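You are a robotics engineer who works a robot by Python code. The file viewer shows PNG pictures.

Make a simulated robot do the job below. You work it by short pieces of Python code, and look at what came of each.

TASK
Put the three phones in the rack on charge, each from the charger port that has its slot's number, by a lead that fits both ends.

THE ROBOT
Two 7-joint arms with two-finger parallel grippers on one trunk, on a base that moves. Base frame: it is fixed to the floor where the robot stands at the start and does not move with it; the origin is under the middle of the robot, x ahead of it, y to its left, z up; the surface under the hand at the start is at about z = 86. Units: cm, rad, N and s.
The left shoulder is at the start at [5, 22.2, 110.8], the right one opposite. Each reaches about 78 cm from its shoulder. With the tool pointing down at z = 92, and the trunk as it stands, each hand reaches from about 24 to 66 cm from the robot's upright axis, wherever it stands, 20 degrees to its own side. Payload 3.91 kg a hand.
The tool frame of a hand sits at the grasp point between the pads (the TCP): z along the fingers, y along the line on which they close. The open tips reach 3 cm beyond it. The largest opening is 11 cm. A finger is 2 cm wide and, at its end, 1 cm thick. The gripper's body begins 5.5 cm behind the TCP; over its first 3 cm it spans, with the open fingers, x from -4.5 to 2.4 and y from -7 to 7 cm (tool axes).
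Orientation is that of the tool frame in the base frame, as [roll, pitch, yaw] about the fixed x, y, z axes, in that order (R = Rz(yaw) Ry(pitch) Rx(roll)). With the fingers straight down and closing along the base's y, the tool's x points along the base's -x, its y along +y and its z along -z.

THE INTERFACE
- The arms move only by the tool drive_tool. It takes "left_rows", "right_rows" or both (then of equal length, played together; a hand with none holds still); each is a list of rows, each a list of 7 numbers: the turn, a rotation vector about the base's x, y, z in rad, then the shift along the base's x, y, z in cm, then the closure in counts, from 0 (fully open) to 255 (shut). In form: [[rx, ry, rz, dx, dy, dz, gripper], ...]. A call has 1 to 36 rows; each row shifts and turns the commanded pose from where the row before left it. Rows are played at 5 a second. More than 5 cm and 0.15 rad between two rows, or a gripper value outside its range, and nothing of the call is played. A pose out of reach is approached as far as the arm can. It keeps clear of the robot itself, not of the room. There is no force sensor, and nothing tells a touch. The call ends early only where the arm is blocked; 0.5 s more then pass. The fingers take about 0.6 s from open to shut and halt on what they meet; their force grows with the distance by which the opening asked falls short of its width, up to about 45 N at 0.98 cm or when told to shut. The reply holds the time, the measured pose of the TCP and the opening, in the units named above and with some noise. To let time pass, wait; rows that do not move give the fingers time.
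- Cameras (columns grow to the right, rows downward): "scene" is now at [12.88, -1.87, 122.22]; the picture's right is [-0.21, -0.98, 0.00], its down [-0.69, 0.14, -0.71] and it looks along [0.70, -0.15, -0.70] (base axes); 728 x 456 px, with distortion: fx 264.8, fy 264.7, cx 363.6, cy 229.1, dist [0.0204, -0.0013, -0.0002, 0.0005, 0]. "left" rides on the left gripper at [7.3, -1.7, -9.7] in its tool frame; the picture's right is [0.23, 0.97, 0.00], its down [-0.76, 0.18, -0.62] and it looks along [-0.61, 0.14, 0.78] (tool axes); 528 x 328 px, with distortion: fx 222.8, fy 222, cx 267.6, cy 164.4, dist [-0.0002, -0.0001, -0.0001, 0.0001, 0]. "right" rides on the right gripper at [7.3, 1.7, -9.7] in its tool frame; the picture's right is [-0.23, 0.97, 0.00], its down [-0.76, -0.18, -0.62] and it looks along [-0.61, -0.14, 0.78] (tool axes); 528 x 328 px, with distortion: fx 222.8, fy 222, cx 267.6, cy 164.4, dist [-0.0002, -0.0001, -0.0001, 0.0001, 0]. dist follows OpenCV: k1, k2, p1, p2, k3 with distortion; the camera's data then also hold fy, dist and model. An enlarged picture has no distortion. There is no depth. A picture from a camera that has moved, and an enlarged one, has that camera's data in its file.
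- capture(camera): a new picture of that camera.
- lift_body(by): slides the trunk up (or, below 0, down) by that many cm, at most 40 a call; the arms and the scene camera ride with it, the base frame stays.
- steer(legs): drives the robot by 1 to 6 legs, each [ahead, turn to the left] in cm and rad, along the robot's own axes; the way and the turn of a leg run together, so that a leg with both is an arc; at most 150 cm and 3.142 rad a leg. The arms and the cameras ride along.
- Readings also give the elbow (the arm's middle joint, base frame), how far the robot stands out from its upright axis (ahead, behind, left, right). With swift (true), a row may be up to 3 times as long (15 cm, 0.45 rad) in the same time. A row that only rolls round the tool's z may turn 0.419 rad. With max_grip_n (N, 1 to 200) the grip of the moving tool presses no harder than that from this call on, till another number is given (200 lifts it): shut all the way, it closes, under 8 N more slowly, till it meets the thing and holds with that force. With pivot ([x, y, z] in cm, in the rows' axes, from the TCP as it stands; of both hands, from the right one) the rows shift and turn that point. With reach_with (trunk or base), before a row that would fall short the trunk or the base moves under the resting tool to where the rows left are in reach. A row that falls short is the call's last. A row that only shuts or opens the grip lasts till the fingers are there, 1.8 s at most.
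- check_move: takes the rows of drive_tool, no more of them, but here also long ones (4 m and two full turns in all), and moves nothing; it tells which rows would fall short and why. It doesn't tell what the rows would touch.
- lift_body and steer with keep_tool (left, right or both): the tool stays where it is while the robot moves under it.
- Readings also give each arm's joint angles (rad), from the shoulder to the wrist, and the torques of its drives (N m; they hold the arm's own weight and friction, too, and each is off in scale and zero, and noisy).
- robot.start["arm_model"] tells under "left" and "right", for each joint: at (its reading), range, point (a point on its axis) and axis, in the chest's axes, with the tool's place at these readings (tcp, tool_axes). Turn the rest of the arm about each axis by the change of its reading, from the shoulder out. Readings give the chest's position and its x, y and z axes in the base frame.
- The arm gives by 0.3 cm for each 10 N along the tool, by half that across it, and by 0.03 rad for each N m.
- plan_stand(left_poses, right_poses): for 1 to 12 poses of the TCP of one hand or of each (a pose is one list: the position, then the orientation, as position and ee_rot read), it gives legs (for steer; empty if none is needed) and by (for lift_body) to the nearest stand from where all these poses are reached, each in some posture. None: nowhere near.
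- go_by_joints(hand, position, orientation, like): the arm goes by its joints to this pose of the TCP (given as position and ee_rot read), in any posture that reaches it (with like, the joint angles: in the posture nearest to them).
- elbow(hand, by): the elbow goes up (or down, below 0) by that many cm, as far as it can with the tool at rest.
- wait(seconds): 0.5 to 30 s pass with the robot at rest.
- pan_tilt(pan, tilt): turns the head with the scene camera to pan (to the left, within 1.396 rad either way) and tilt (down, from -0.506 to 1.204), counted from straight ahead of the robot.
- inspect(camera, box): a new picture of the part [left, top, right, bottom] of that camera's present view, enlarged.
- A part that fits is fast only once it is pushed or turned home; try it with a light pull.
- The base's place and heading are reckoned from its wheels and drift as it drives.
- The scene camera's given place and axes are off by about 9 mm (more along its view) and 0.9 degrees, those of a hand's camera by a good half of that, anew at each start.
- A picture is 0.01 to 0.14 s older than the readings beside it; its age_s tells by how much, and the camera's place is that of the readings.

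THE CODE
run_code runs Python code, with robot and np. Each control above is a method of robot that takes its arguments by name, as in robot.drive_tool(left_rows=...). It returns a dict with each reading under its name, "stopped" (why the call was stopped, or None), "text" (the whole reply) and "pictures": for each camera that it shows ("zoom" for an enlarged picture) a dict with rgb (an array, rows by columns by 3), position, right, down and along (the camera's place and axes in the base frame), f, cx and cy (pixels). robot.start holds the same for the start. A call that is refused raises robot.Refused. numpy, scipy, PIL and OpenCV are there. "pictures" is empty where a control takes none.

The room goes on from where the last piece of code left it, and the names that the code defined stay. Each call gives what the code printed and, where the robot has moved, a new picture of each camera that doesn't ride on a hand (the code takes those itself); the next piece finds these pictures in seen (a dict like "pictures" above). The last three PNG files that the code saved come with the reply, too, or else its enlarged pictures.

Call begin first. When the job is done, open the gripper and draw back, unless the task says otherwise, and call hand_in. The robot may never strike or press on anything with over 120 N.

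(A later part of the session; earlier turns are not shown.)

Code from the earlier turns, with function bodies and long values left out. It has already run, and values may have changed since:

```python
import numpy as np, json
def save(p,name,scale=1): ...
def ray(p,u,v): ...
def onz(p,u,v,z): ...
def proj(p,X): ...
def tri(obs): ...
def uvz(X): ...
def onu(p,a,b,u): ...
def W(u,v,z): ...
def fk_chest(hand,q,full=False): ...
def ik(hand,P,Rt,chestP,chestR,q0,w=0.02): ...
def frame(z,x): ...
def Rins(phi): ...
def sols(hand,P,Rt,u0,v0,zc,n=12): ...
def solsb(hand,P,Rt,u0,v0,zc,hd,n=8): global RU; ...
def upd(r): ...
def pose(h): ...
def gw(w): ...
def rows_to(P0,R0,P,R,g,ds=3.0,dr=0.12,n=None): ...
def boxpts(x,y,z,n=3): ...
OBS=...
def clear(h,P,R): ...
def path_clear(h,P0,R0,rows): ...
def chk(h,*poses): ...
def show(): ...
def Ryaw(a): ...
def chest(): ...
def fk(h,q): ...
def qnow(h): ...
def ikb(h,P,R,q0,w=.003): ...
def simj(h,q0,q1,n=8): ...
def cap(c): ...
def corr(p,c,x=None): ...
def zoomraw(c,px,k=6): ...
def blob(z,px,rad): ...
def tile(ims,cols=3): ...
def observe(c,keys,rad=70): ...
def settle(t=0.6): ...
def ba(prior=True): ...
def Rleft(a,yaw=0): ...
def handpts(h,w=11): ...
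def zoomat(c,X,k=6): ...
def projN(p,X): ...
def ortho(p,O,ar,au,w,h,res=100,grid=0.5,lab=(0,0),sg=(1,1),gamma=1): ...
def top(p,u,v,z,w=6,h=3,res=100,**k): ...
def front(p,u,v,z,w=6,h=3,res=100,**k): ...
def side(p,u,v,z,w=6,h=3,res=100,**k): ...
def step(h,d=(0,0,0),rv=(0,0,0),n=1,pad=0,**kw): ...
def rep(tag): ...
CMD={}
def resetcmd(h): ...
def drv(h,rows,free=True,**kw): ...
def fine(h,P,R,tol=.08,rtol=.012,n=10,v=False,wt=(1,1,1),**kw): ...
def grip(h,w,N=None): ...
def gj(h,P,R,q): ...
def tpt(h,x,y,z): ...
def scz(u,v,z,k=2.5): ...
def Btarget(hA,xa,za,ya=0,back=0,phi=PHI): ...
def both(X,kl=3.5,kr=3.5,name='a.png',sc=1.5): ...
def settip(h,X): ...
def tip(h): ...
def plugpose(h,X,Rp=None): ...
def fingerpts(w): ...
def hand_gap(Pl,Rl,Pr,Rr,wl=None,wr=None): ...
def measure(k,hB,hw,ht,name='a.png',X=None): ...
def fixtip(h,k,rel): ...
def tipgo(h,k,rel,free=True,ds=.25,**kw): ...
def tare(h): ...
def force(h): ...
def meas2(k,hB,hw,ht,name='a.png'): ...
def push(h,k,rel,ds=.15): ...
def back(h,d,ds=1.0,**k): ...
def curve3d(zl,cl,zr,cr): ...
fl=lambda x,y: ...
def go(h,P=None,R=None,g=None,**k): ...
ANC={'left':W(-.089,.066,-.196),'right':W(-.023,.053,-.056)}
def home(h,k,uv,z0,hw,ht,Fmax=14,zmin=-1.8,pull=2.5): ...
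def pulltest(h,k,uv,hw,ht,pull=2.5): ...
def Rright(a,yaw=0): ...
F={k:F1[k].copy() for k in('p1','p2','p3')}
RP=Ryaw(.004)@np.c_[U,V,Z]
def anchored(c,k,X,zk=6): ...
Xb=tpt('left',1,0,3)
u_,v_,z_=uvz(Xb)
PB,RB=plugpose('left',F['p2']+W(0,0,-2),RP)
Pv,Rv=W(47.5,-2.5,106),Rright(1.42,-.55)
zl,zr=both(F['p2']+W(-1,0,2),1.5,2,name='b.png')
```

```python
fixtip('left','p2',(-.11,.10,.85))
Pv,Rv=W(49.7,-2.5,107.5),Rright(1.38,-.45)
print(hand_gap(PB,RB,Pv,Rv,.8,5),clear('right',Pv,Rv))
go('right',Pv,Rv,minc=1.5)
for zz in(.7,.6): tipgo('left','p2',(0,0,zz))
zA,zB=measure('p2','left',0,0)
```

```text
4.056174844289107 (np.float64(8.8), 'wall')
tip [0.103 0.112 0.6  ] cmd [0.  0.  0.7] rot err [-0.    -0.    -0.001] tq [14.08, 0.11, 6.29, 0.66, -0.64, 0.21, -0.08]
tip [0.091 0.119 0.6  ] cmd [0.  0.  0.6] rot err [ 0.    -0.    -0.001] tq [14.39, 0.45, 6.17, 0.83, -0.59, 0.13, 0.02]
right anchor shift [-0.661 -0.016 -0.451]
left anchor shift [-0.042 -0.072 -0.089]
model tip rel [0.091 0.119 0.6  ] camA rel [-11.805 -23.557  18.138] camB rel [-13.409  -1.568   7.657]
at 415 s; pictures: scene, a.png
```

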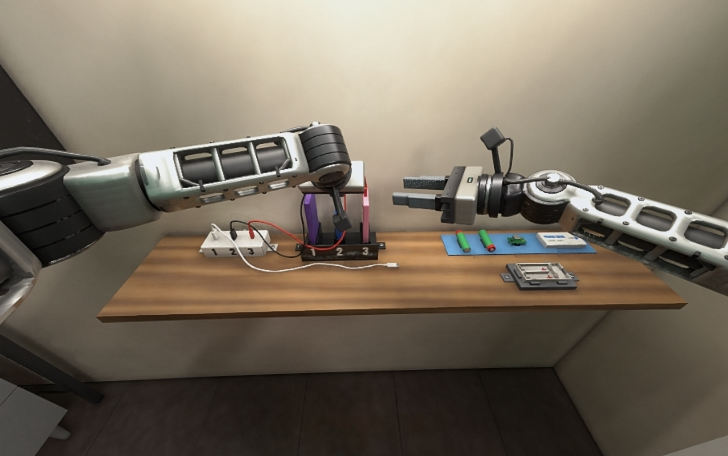

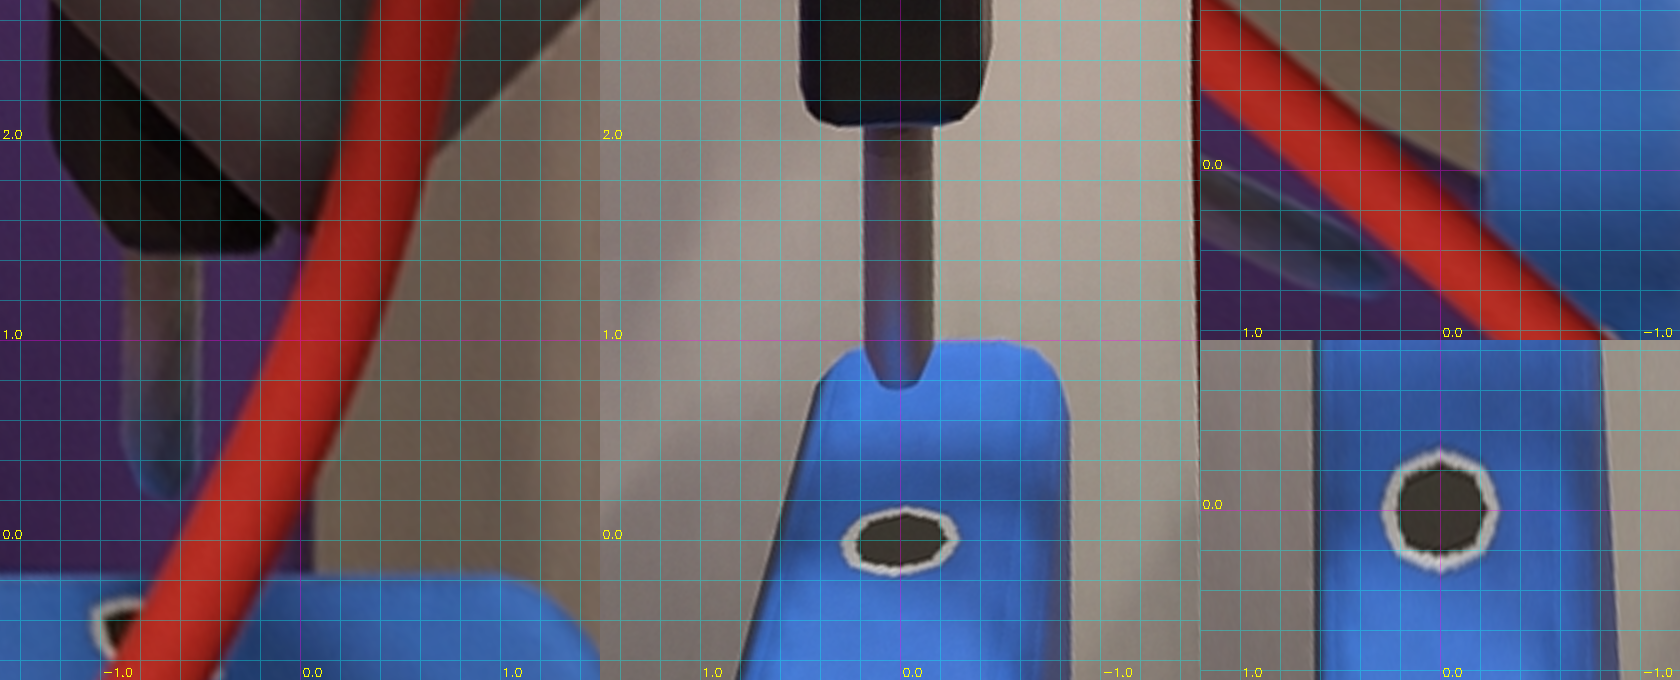

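```python
fixtip('left','p2',(.05,.06,.68));ANC['right']=W(0,0,0)
for zz in(.4,.25): tipgo('left','p2',(0,0,zz))
tare('left')
for zz in(-.25,-.5,-.8):
    f=push('left','p2',(0,0,zz))
    if f[2]>4.5: break
meas2('p2','left',0,0)
```

```text
tip [-0.091 -0.078  0.4  ] cmd [0.  0.  0.4] rot err [-0.    -0.    -0.001] tq [14.39, -0.18, 6.19, 0.68, -0.68, 0.15, 0.02]
tip [ 0.013 -0.165  0.28 ] cmd [0.   0.   0.25] rot err [-0.    -0.    -0.001] tq [14.13, 0.87, 5.96, 1.12, -0.7, 0.26, 0.03]
cmd [ 0.    0.   -0.25] tip [ 0.038  0.026 -0.22 ] F [ 0.8 -0.4  0. ]
cmd [ 0.   0.  -0.5] tip [-0.008 -0.02  -0.349] F [-1.  -0.2  3.1]
cmd [ 0.   0.  -0.8] tip [-0.076 -0.005 -0.659] F [-0.2 -0.5  2.6]
model tip rel [-0.076 -0.005 -0.659]
at 419 s; pictures: scene, a.png
```

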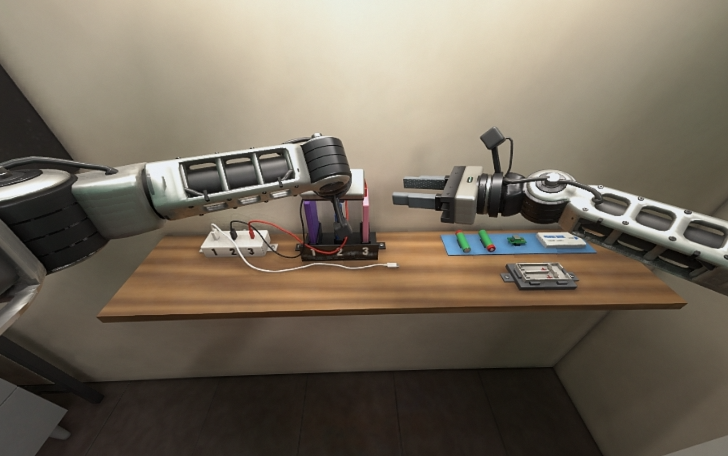

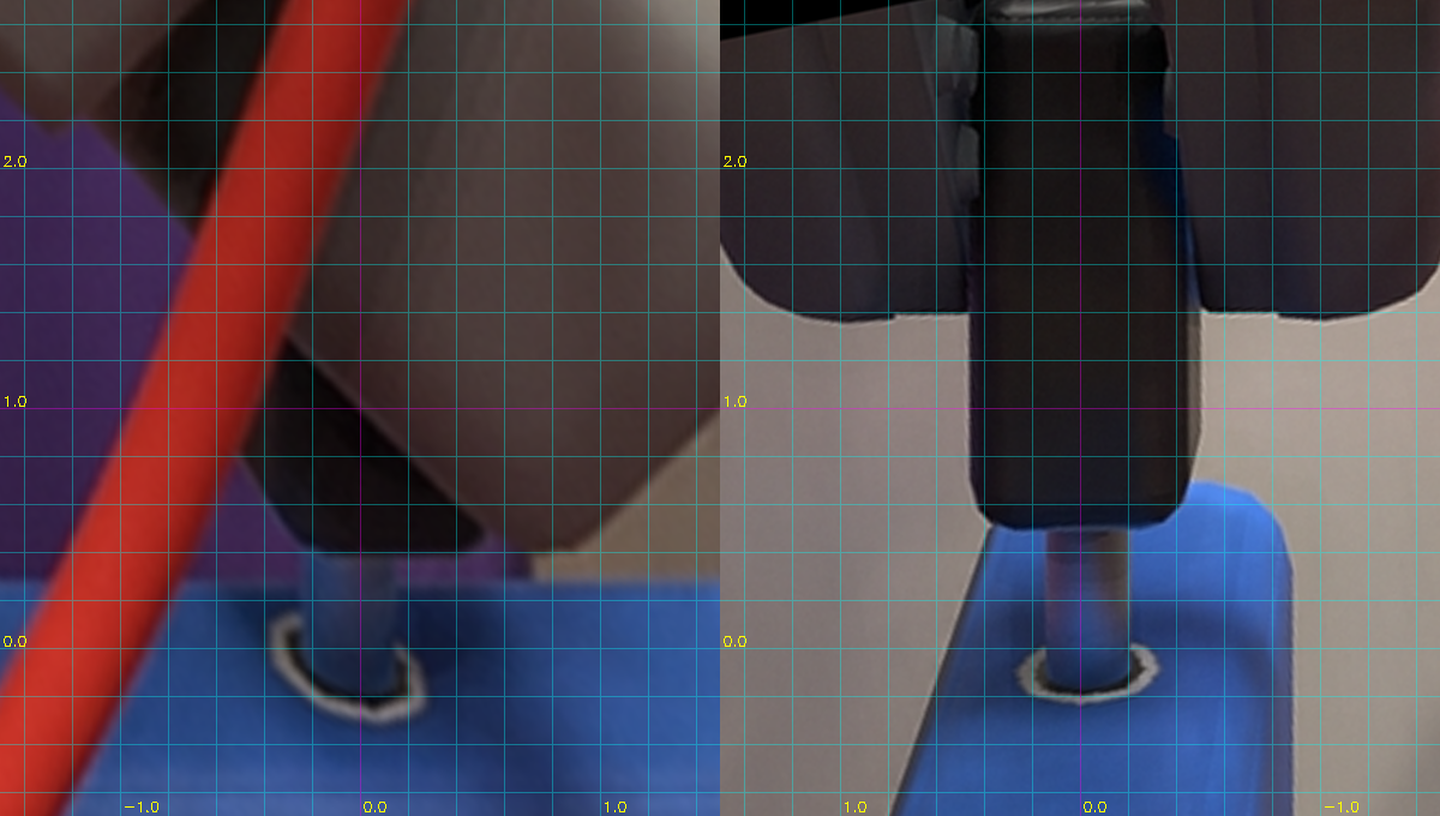

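```python
home('left','p2',(-.04,0),-1.1,0,0,Fmax=14,zmin=-2.5)
```

```text
cmd [-0.04  0.   -1.1 ] tip [-0.132  0.019 -0.914] F [ 0.1 -0.   4.5]
cmd [-0.04  0.   -1.32] tip [-0.02  -0.029 -0.929] F [-0.3  0.3  7.5]
cmd [-0.04  0.   -1.54] tip [-0.165 -0.024 -0.989] F [ 0.2 -0.   8. ]
cmd [-0.04  0.   -1.76] tip [-0.066 -0.113 -1.257] F [-1.1  0.6  8.7]
cmd [-0.04  0.   -1.98] tip [-0.126 -0.16  -1.497] F [-0.5  0.4  8.2]
cmd [-0.04  0.   -2.2 ] tip [-0.082 -0.065 -1.473] F [ 0.5  0.2 11.3]
cmd [-0.04  0.   -2.42] tip [-0.085 -0.083 -1.472] F [-0.5  0.8 13.1]
model tip rel [-0.085 -0.083 -1.472]
at 424 s; pictures: scene, a.png
```

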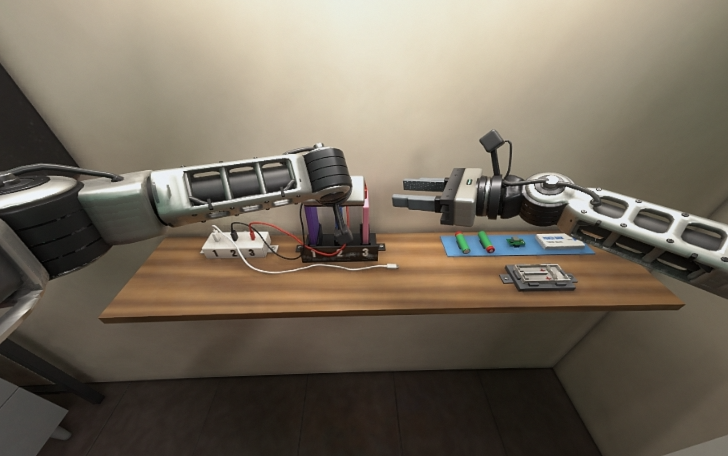

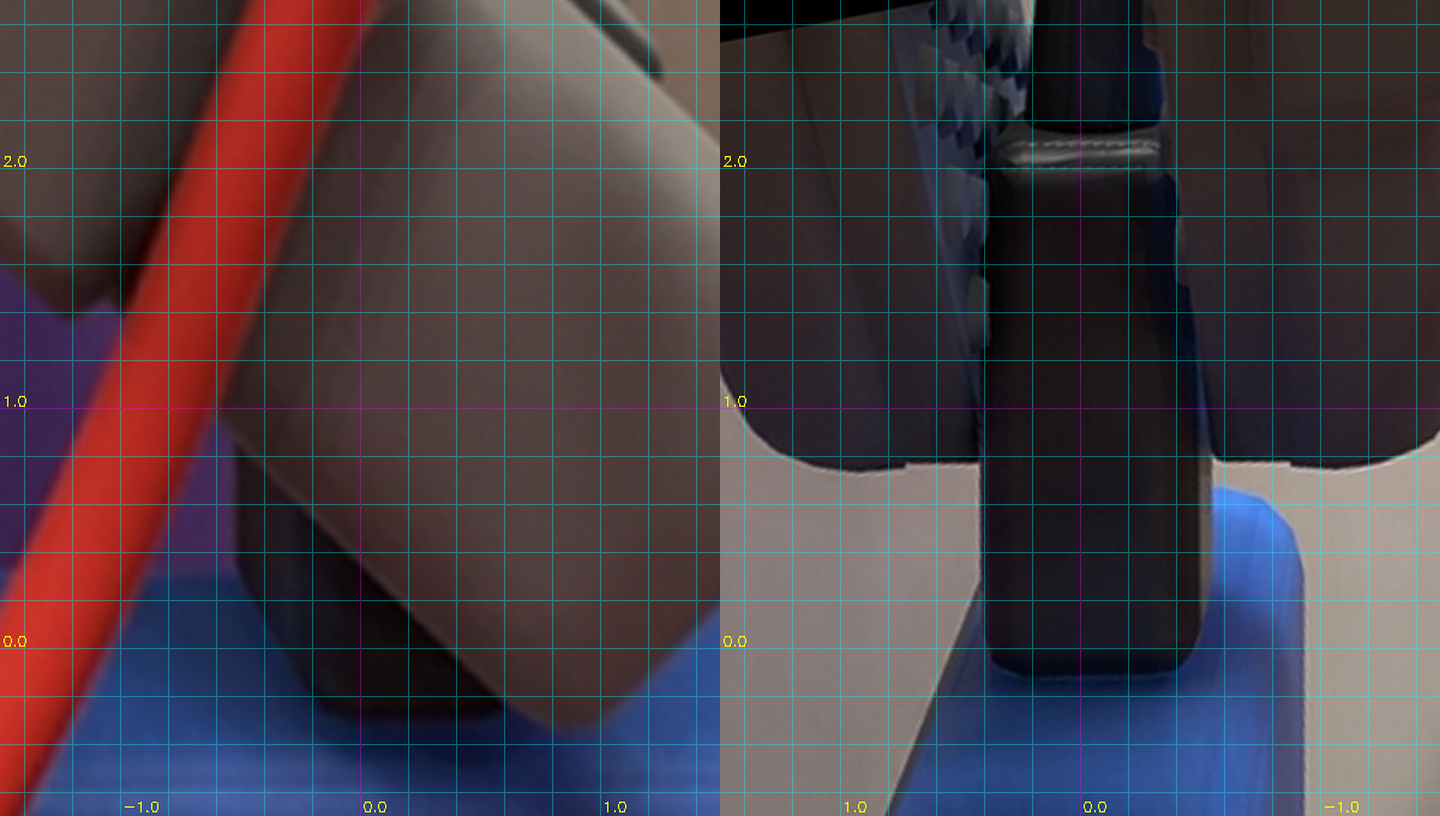

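```python
pulltest('left','p2',(-.07,-.06),0,0,pull=1.5)
ok=uvz(tip('left')-F['p2'])[2]<-1.35;print(ok)
push('left','p2',(-.07,-.06,-1.75),ds=.25)
if ok:
    grip('left',1.9)
    back('left',6,minc=-9,ds=.7)
    go('left',W(46,13,111),Rins(.7))
    zl,zr=both(W(57,14,100),1.6,1.4)
    go('left',W(42,28,112),Ryaw(-.3)@Rins(.55))
    save(scz(53,16,95,2.2),'c.png',1.5);show()
```

```text
cmd [-0.07  -0.06  -1.822] tip [-0.088 -0.095 -1.47 ] F [ 0.8 -0.1  5.6]
cmd [-0.07  -0.06  -1.572] tip [-0.04  -0.044 -1.458] F [-0.5  0.   2.1]
cmd [-0.07  -0.06  -1.422] tip [-0.057 -0.09  -1.42 ] F [ 0.9  0.  -1.5]
cmd [-0.07  -0.06  -1.272] tip [-0.113 -0.196 -1.31 ] F [ 1.7 -0.2 -2.2]
model tip rel [-0.113 -0.196 -1.31 ]
False
cmd [-0.07 -0.06 -1.75] tip [-0.022 -0.087 -1.364] F [0.2 0.3 3.3]
at 428 s; pictures: scene, b.png
```

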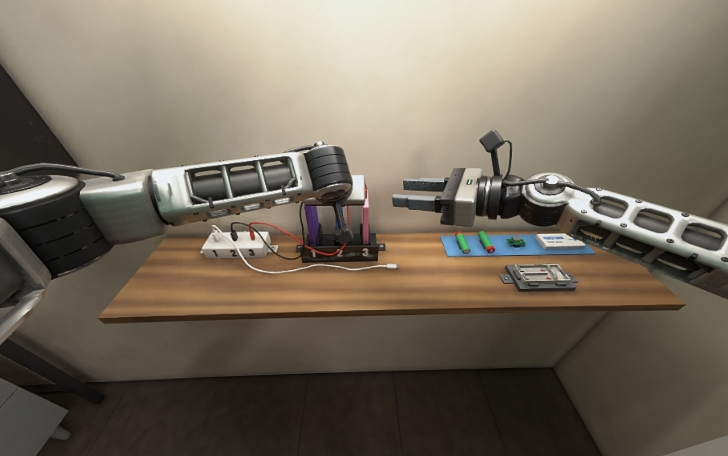

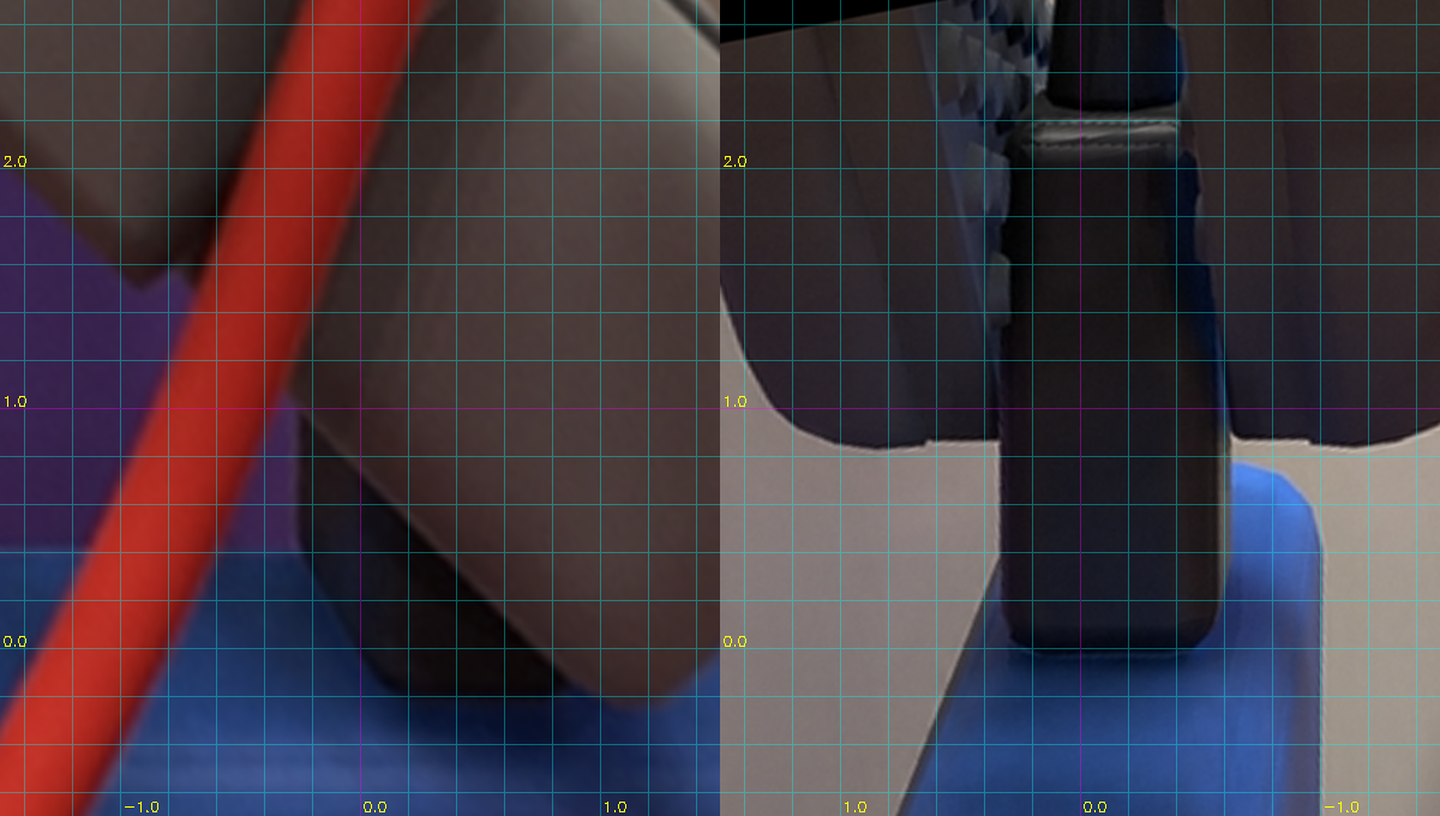

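```python
push('left','p2',(-.07,-.06,-2.1),ds=.25);push('left','p2',(-.07,-.06,-1.7),ds=.25)
grip('left',1.9)
back('left',6,minc=-9,ds=.7)
go('left',W(46,13,111),Rins(.7))
zl,zr=both(W(57,14,100),1.6,1.4)
go('left',W(42,28,112),Ryaw(-.3)@Rins(.55))
save(scz(53,16,95,2.2),'c.png',1.5);show()
```

```text
cmd [-0.07 -0.06 -2.1 ] tip [ 0.01  -0.102 -1.443] F [0.1 0.9 9.8]
cmd [-0.07 -0.06 -1.7 ] tip [-0.095 -0.041 -1.564] F [0.3 0.4 3.7]
left width 1.89
left [ 42.     28.112 111.99 ] z [ 0.497 -0.155 -0.854] x [-0.817  0.25  -0.52 ] w 1.89 q [ 1.56   1.08  -1.211  2.135  1.37  -1.477  0.771] el [ 18.647  54.529 118.97 ]
right [ 49.742  -2.289 107.26 ] z [ 0.429  0.882 -0.193] x [0.087 0.172 0.981] w 5.01 q [ 1.175  0.897 -1.292  1.703 -0.733  0.417 -1.117] el [ 19.184 -37.279 111.89 ]
chest [-1.39, 8.3, 118.99] t 435.7
at 436 s; pictures: scene, a.png, c.png
```

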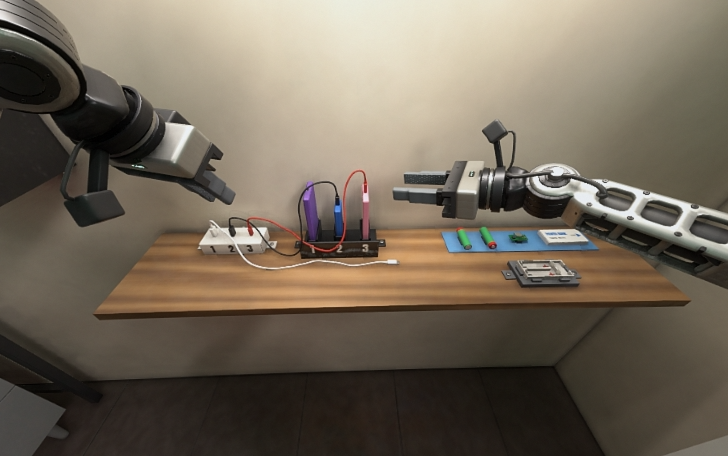

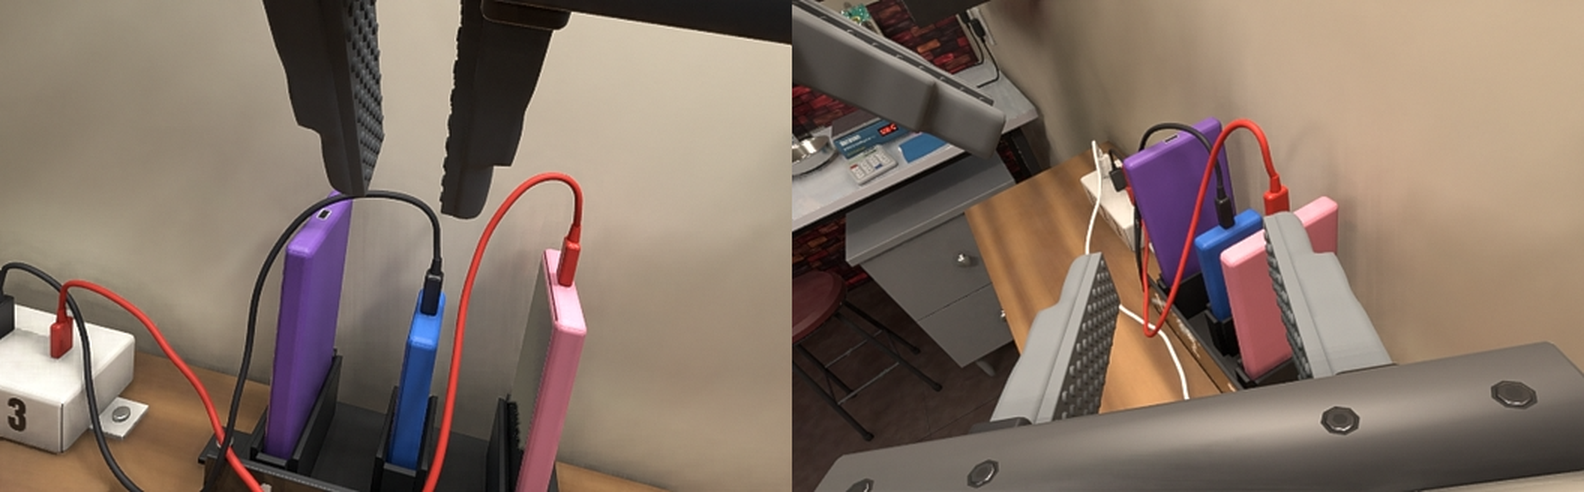

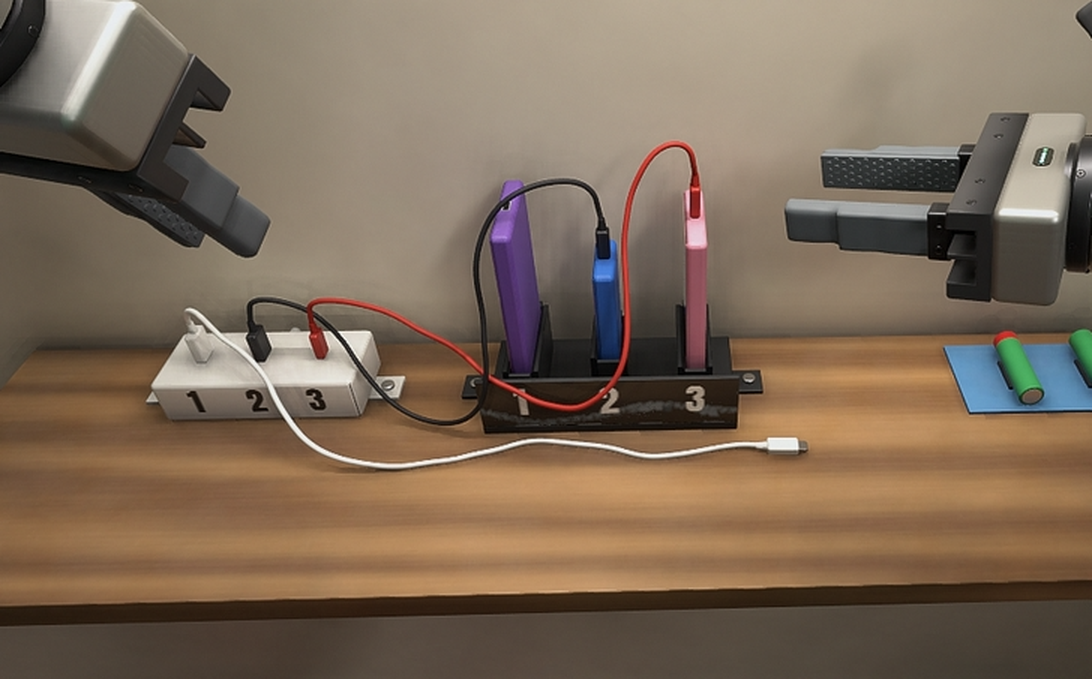

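```python
OBS['redplug']=((53,59.2),(5.6,11.5),(92,107))
w1=(W(47,-7,102),Rright(1.0,-.2));w2=(W(50,-4,94),Rright(.5));w3=(W(51.7,-1.6,91.2),Rright(.45))
t=chk('right',w1,w2,w3);assert 'every row' in t
go('right',*w1,g=gw(2.2),minc=1.2);go('right',*w2,minc=1.2);go('right',*w3,minc=1.2,ds=1)
zr=zoomat('right',W(51.7,-.5,86.65),3.5)
save(top(zr,51.7,-.5,86.65,6,4,150),'c.png');show()
```

```text
clear (np.float64(8.9), 'wall') clear (np.float64(4.4), 'redplug') clear (np.float64(1.4), 'redplug') every row is in reach
left [ 42.022  28.107 112.   ] z [ 0.5   -0.151 -0.853] x [-0.816  0.248 -0.522] w 1.89 q [ 1.56   1.08  -1.211  2.135  1.368 -1.477  0.773] el [ 18.418  55.162 119.59 ]
right [51.701 -1.628 91.17 ] z [-0.004  0.439 -0.898] x [-0.001  0.898  0.439] w 2.2 q [ 1.433  0.417 -1.705  1.094 -1.194  1.093 -1.054] el [ 28.423 -25.675 114.78 ]
chest [-1.4, 8.29, 119.02] t 440.0
at 440 s; pictures: scene, c.png
```

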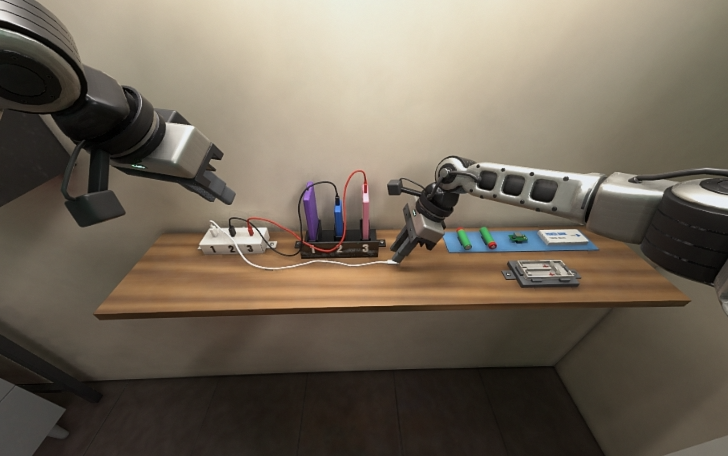

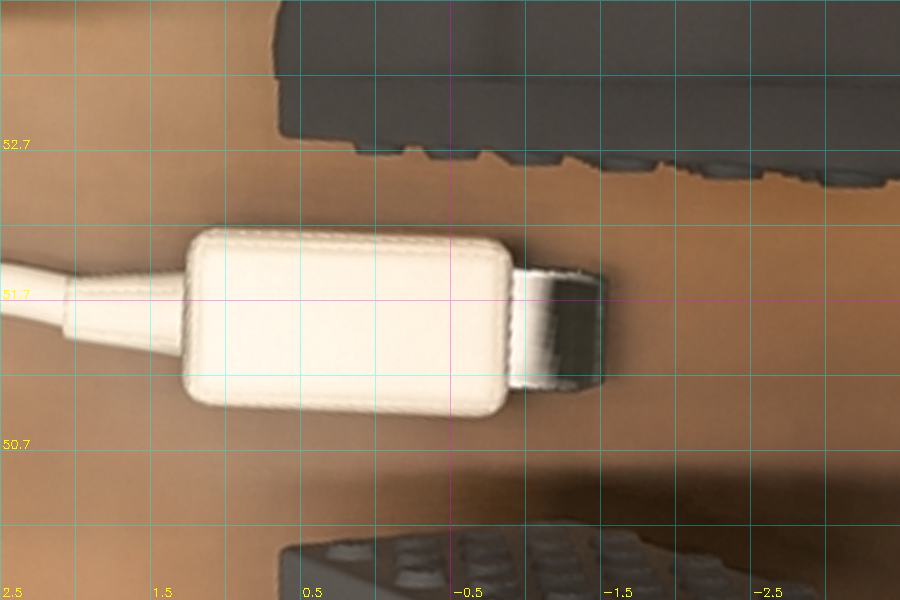

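```python
Rg=Rright(.5,-.04);Pq=W(51.54,-.95,89.24);print(clear('right',Pq,Rg),uvz(Pq+Rg@np.array([-1,0,3])))
go('right',Pq+W(0,0,1),Rg,minc=.5,ds=.7);fine('right',Pq,Rg,tol=.1,n=12)
grip('right',0,20);Pg=uvz(pose('right')[0])
go('right',W(51,-.7,Pg[2]+.8),Rg,minc=.5,ds=.5)
save(zoomat('right',tpt('right',0,0,2.5),3.5),'a.png')
Rg2=Rright(.5,-.12)
go('right',W(46,1.0,Pg[2]+.8),Rg2,minc=.5,ds=1)
fine('right',W(46,1.0,Pg[2]+.05),Rg2,tol=.1,n=6,wt=(.3,.3,1))
grip('right',2.4)
go('right',W(46,0,92.5),Rright(.3,-.12),ds=1)
zr=zoomat('right',W(46,2,86.65),3)
save(top(zr,46,2,86.65,7,4,130),'c.png');save(scz(53,16,95,2.2),'b.png',1.2)
```

```text
(np.float64(1.4), 'ph3') [51.562 -0.39  86.128]
right fine 12 err [ 0.318  0.185 -0.03 ] [-0.001  0.002  0.001]
right width 1.12
right fine 1 err [ 0.115 -0.005  0.06 ] [ 0.005 -0.003  0.003]
right width 2.38
at 454 s; pictures: scene, a.png, c.png, b.png
```

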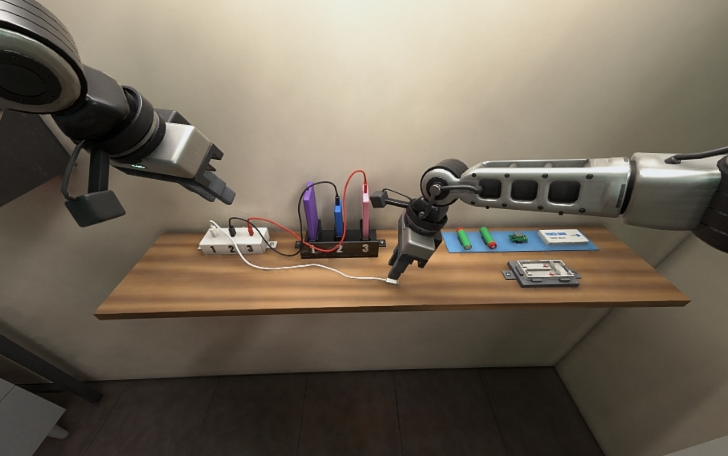

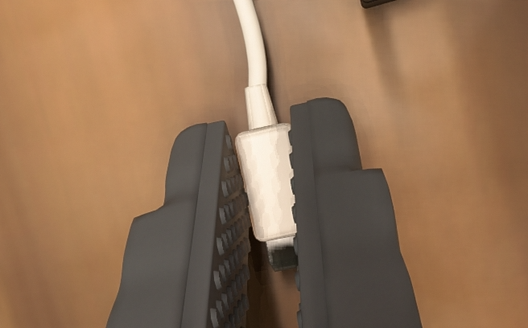

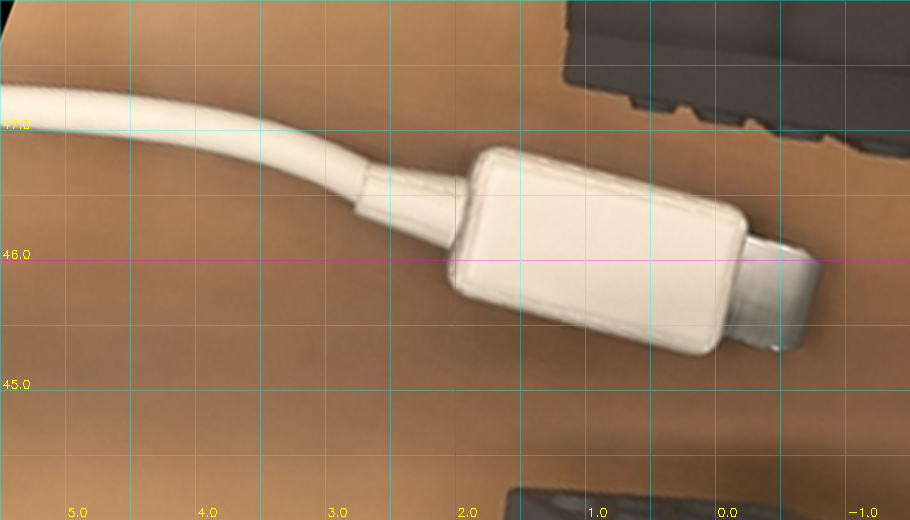

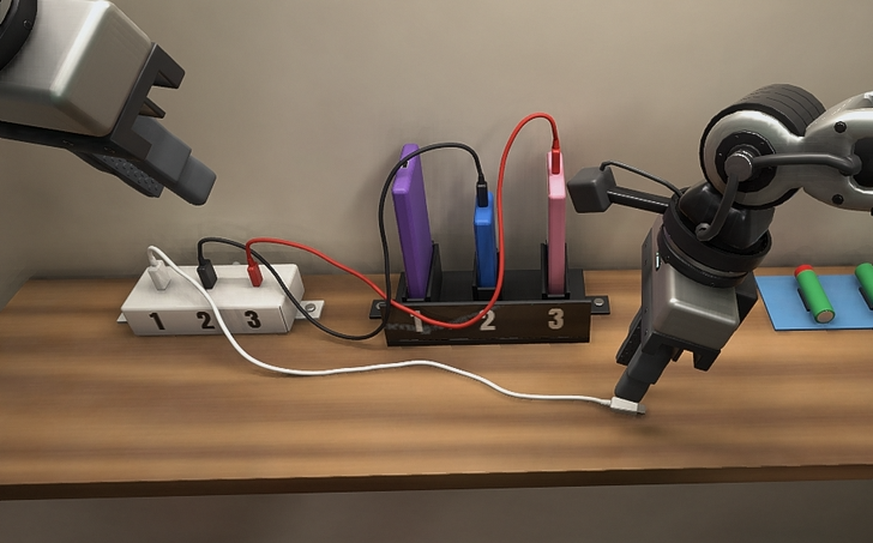

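```python
Rg=Rright(0,-.242);Pq=W(45.75,-.4,89.13);print(clear('right',Pq,Rg))
go('right',Pq+W(0,0,2.5),Rg,g=gw(2.2),minc=.5,ds=1)
for zz in(1.6,1.3,1.1): go('right',Pq+W(0,0,zz),Rg,minc=.5,ds=1)
zr=zoomat('right',W(46,.7,86.65),3.5)
save(top(zr,46,.7,86.65,6,4,150),'c.png');show()
```

```text
(np.float64(0.8), 'redplug')
left [ 42.082  27.988 111.95 ] z [ 0.5   -0.155 -0.852] x [-0.815  0.249 -0.524] w 1.89 q [ 1.548  1.084 -1.218  2.142  1.356 -1.466  0.777] el [ 18.372  54.852 119.7  ]
right [45.8   -0.433 90.2  ] z [-0.003  0.003 -1.   ] x [0.239 0.971 0.002] w 2.19 q [ 1.587  0.298 -1.948  1.358 -1.47   1.21  -0.319] el [ 29.839 -22.326 119.15 ]
chest [-1.41, 8.31, 119.36] t 456.5
at 457 s; pictures: scene, c.png
```

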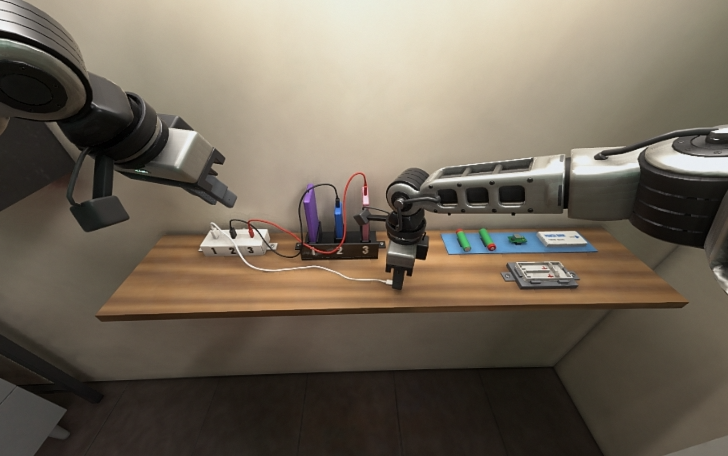

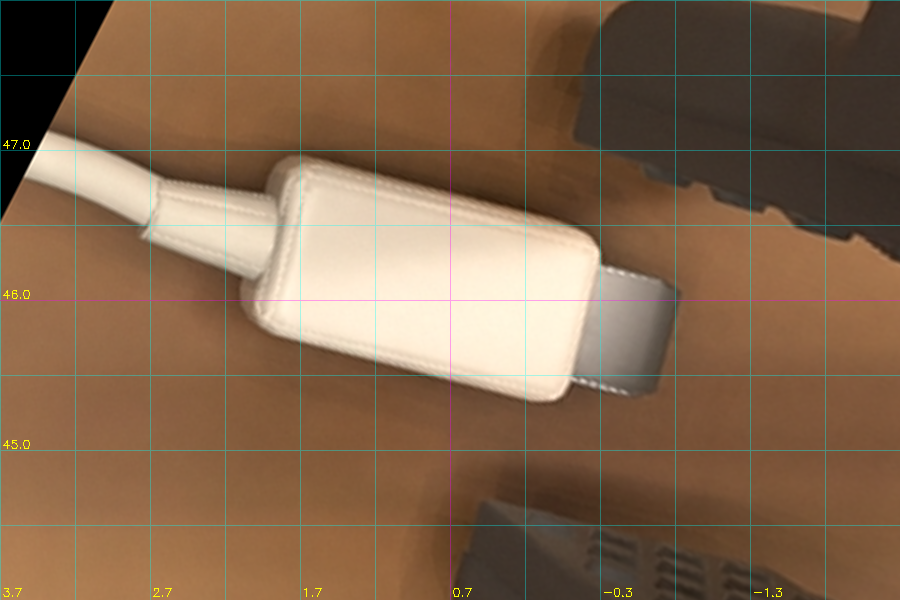

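```python
fine('right',W(45.81,-.45,89.13),Rg,tol=.1,n=20);Pg=uvz(pose('right')[0]);print(Pg)
assert np.abs(Pg-[45.81,-.45,89.13]).max()<.13
grip('right',0,25)
go('right',W(44.5,.8,91.5),Rright(0,-.1),ds=1,minc=.5)
save(zoomat('right',tpt('right',1.2,0,2.5),3.5),'c.png')
go('right',W(44,6,96),Rright(.7),dr=.08,ds=1.5)
go('right',W(44.5,12,98.5),Rright(np.pi/2),dr=.08,ds=1.5)
za=Pg[2]-86.38
PB,RB=Btarget('right',.85,za,back=3.0)
S_=scz(50,20,94,2);save(S_,'a.png',1.5)
t=chk('left',(W(39.5,17,109),RB),(W(39.5,15,106),RB),(PB,RB));show()
```

```text
right fine 2 err [-0.04  -0.031 -0.01 ] [ 0.005  0.    -0.003]
[45.77  -0.481 89.12 ]
right width 1.12
clear (np.float64(16.9), 'redplug') clear (np.float64(15.4), 'redplug') clear (np.float64(13.4), 'redplug') every row is in reach
left [ 42.084  27.978 111.95 ] z [ 0.499 -0.153 -0.853] x [-0.816  0.25  -0.522] w 1.89 q [ 1.548  1.082 -1.218  2.142  1.356 -1.466  0.777] el [ 18.475  54.641 119.69 ]
right [44.59  11.888 98.65 ] z [ 0.006  1.    -0.002] x [-0.003  0.002  1.   ] w 1.12 q [ 0.805  0.389 -1.04   1.319 -0.693  0.846 -1.609] el [ 21.893 -24.729 100.52 ]
chest [-1.41, 8.31, 119.36] t 465.2
at 465 s; pictures: scene, c.png, a.png
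```

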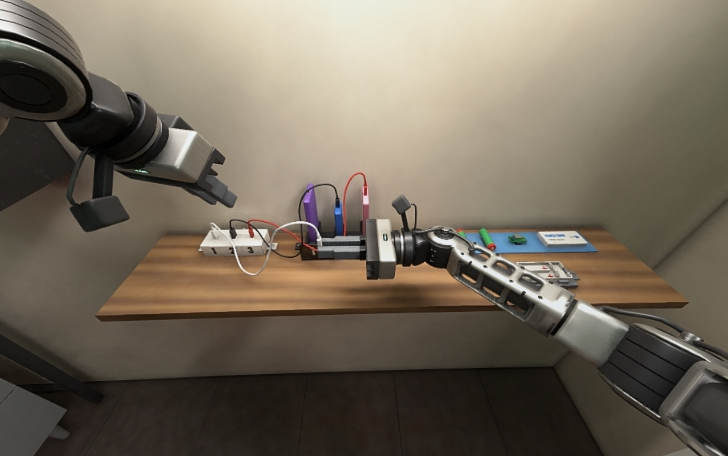

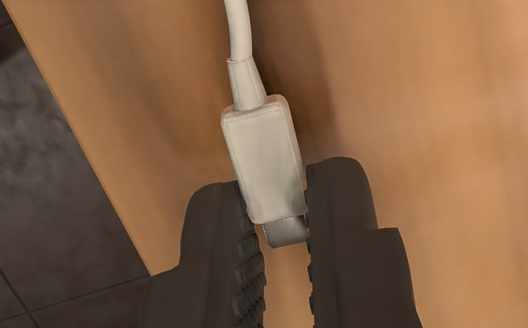

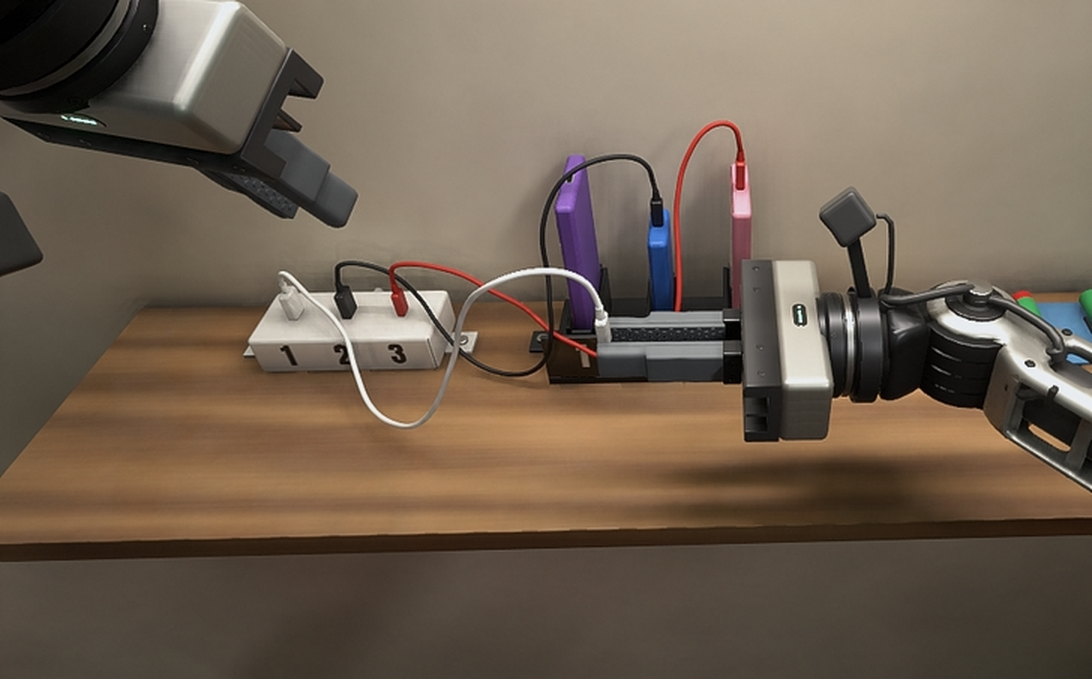

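```python
go('left',W(39.5,17,109),RB,g=gw(2.2));go('left',W(39.5,15,106),RB);go('left',PB,RB,ds=1.5)
X=tpt('right',1.6,0,za);zl,zr=both(X);u_,v_,z_=uvz(X);print(za,uvz(X))
save(tile([side(zr,u_,v_-.32,z_,5,5),front(zl,u_-.58,v_,z_,5,5)],2),'b.png',1.3);show()
```

```text
2.740000000000009 [ 44.598  14.613 100.239]
left [ 40.96   14.769 104.44 ] z [ 0.71   0.003 -0.705] x [-0.705 -0.003 -0.71 ] w 2.19 q [ 1.419  0.569 -1.492  2.222  0.675 -1.696  1.592] el [ 28.497  43.804 115.83 ]
right [44.585 11.866 98.65 ] z [ 0.006  1.    -0.004] x [-0.003  0.004  1.   ] w 1.12 q [ 0.799  0.387 -1.04   1.311 -0.691  0.85  -1.616] el [ 21.57  -25.087 101.37 ]
chest [-1.42, 8.49, 119.82] t 468.4
at 468 s; pictures: scene, a.png, b.png
```

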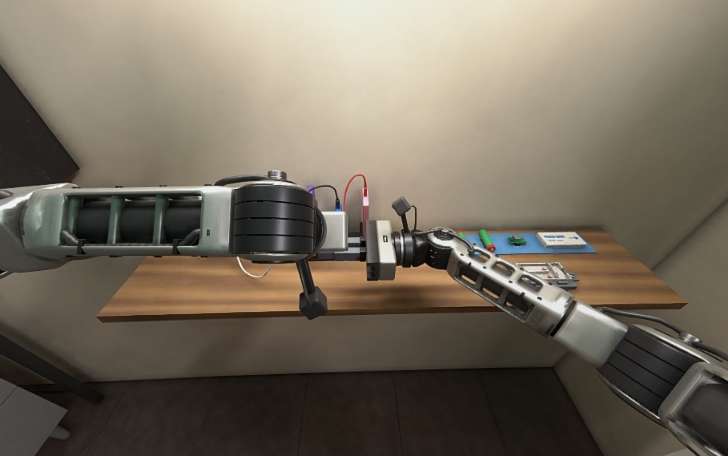

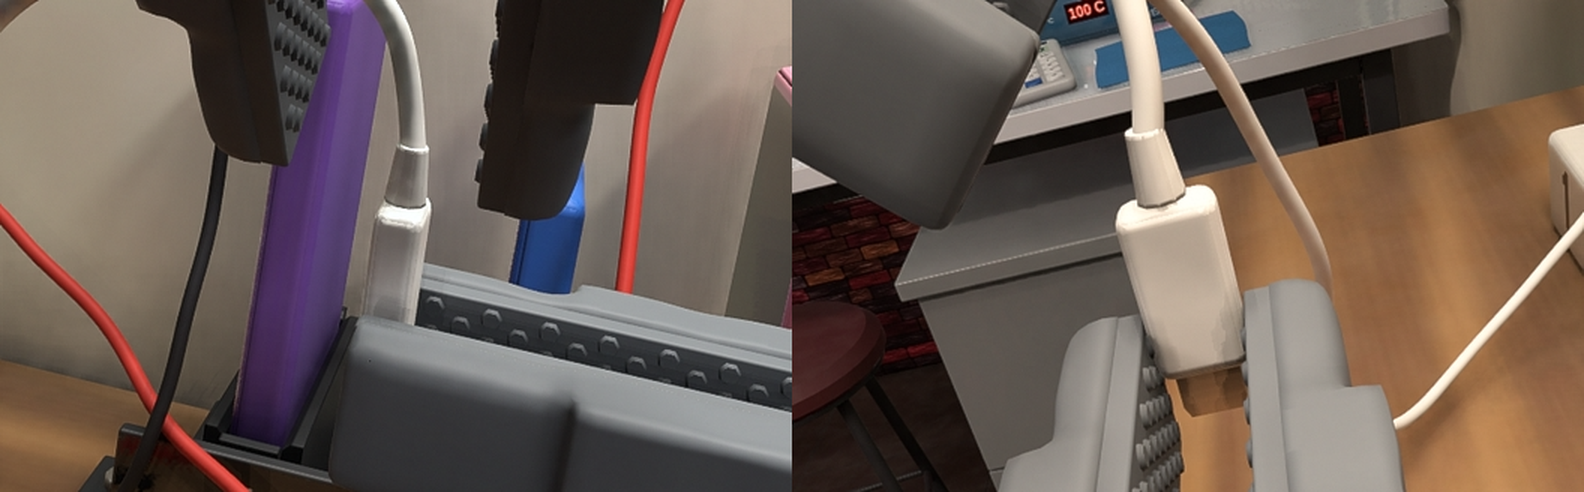

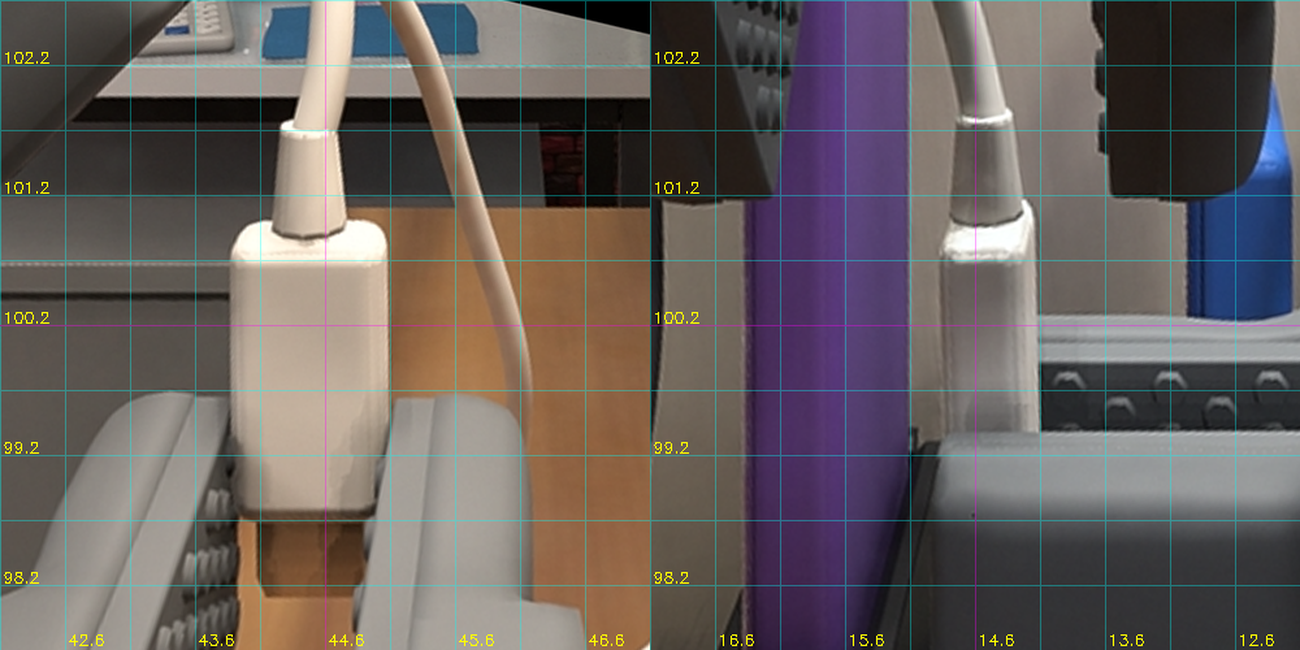

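```python
for b in(.9,.7,.5): go('left',*Btarget('right',.82,2.72,back=b),ds=.8)
PB,RB=Btarget('right',.82,2.72);fine('left',PB,RB,tol=.09,wt=(.8,1,.8),n=16)
zl,zr=both(X)
print(uvz(X),'apex',uvz(tpt('left',1,0,3)))
save(tile([side(zr,u_,v_-.32,z_,5,5),front(zl,u_-.58,v_,z_,5,5)],2),'b.png',1.3)
```

```text
left fine 4 err [-0.026 -0.065  0.066] [-0.    -0.001 -0.002]
[ 44.598  14.613 100.239] apex [44.589 14.521 99.532]
at 473 s; pictures: scene, a.png, b.png
```

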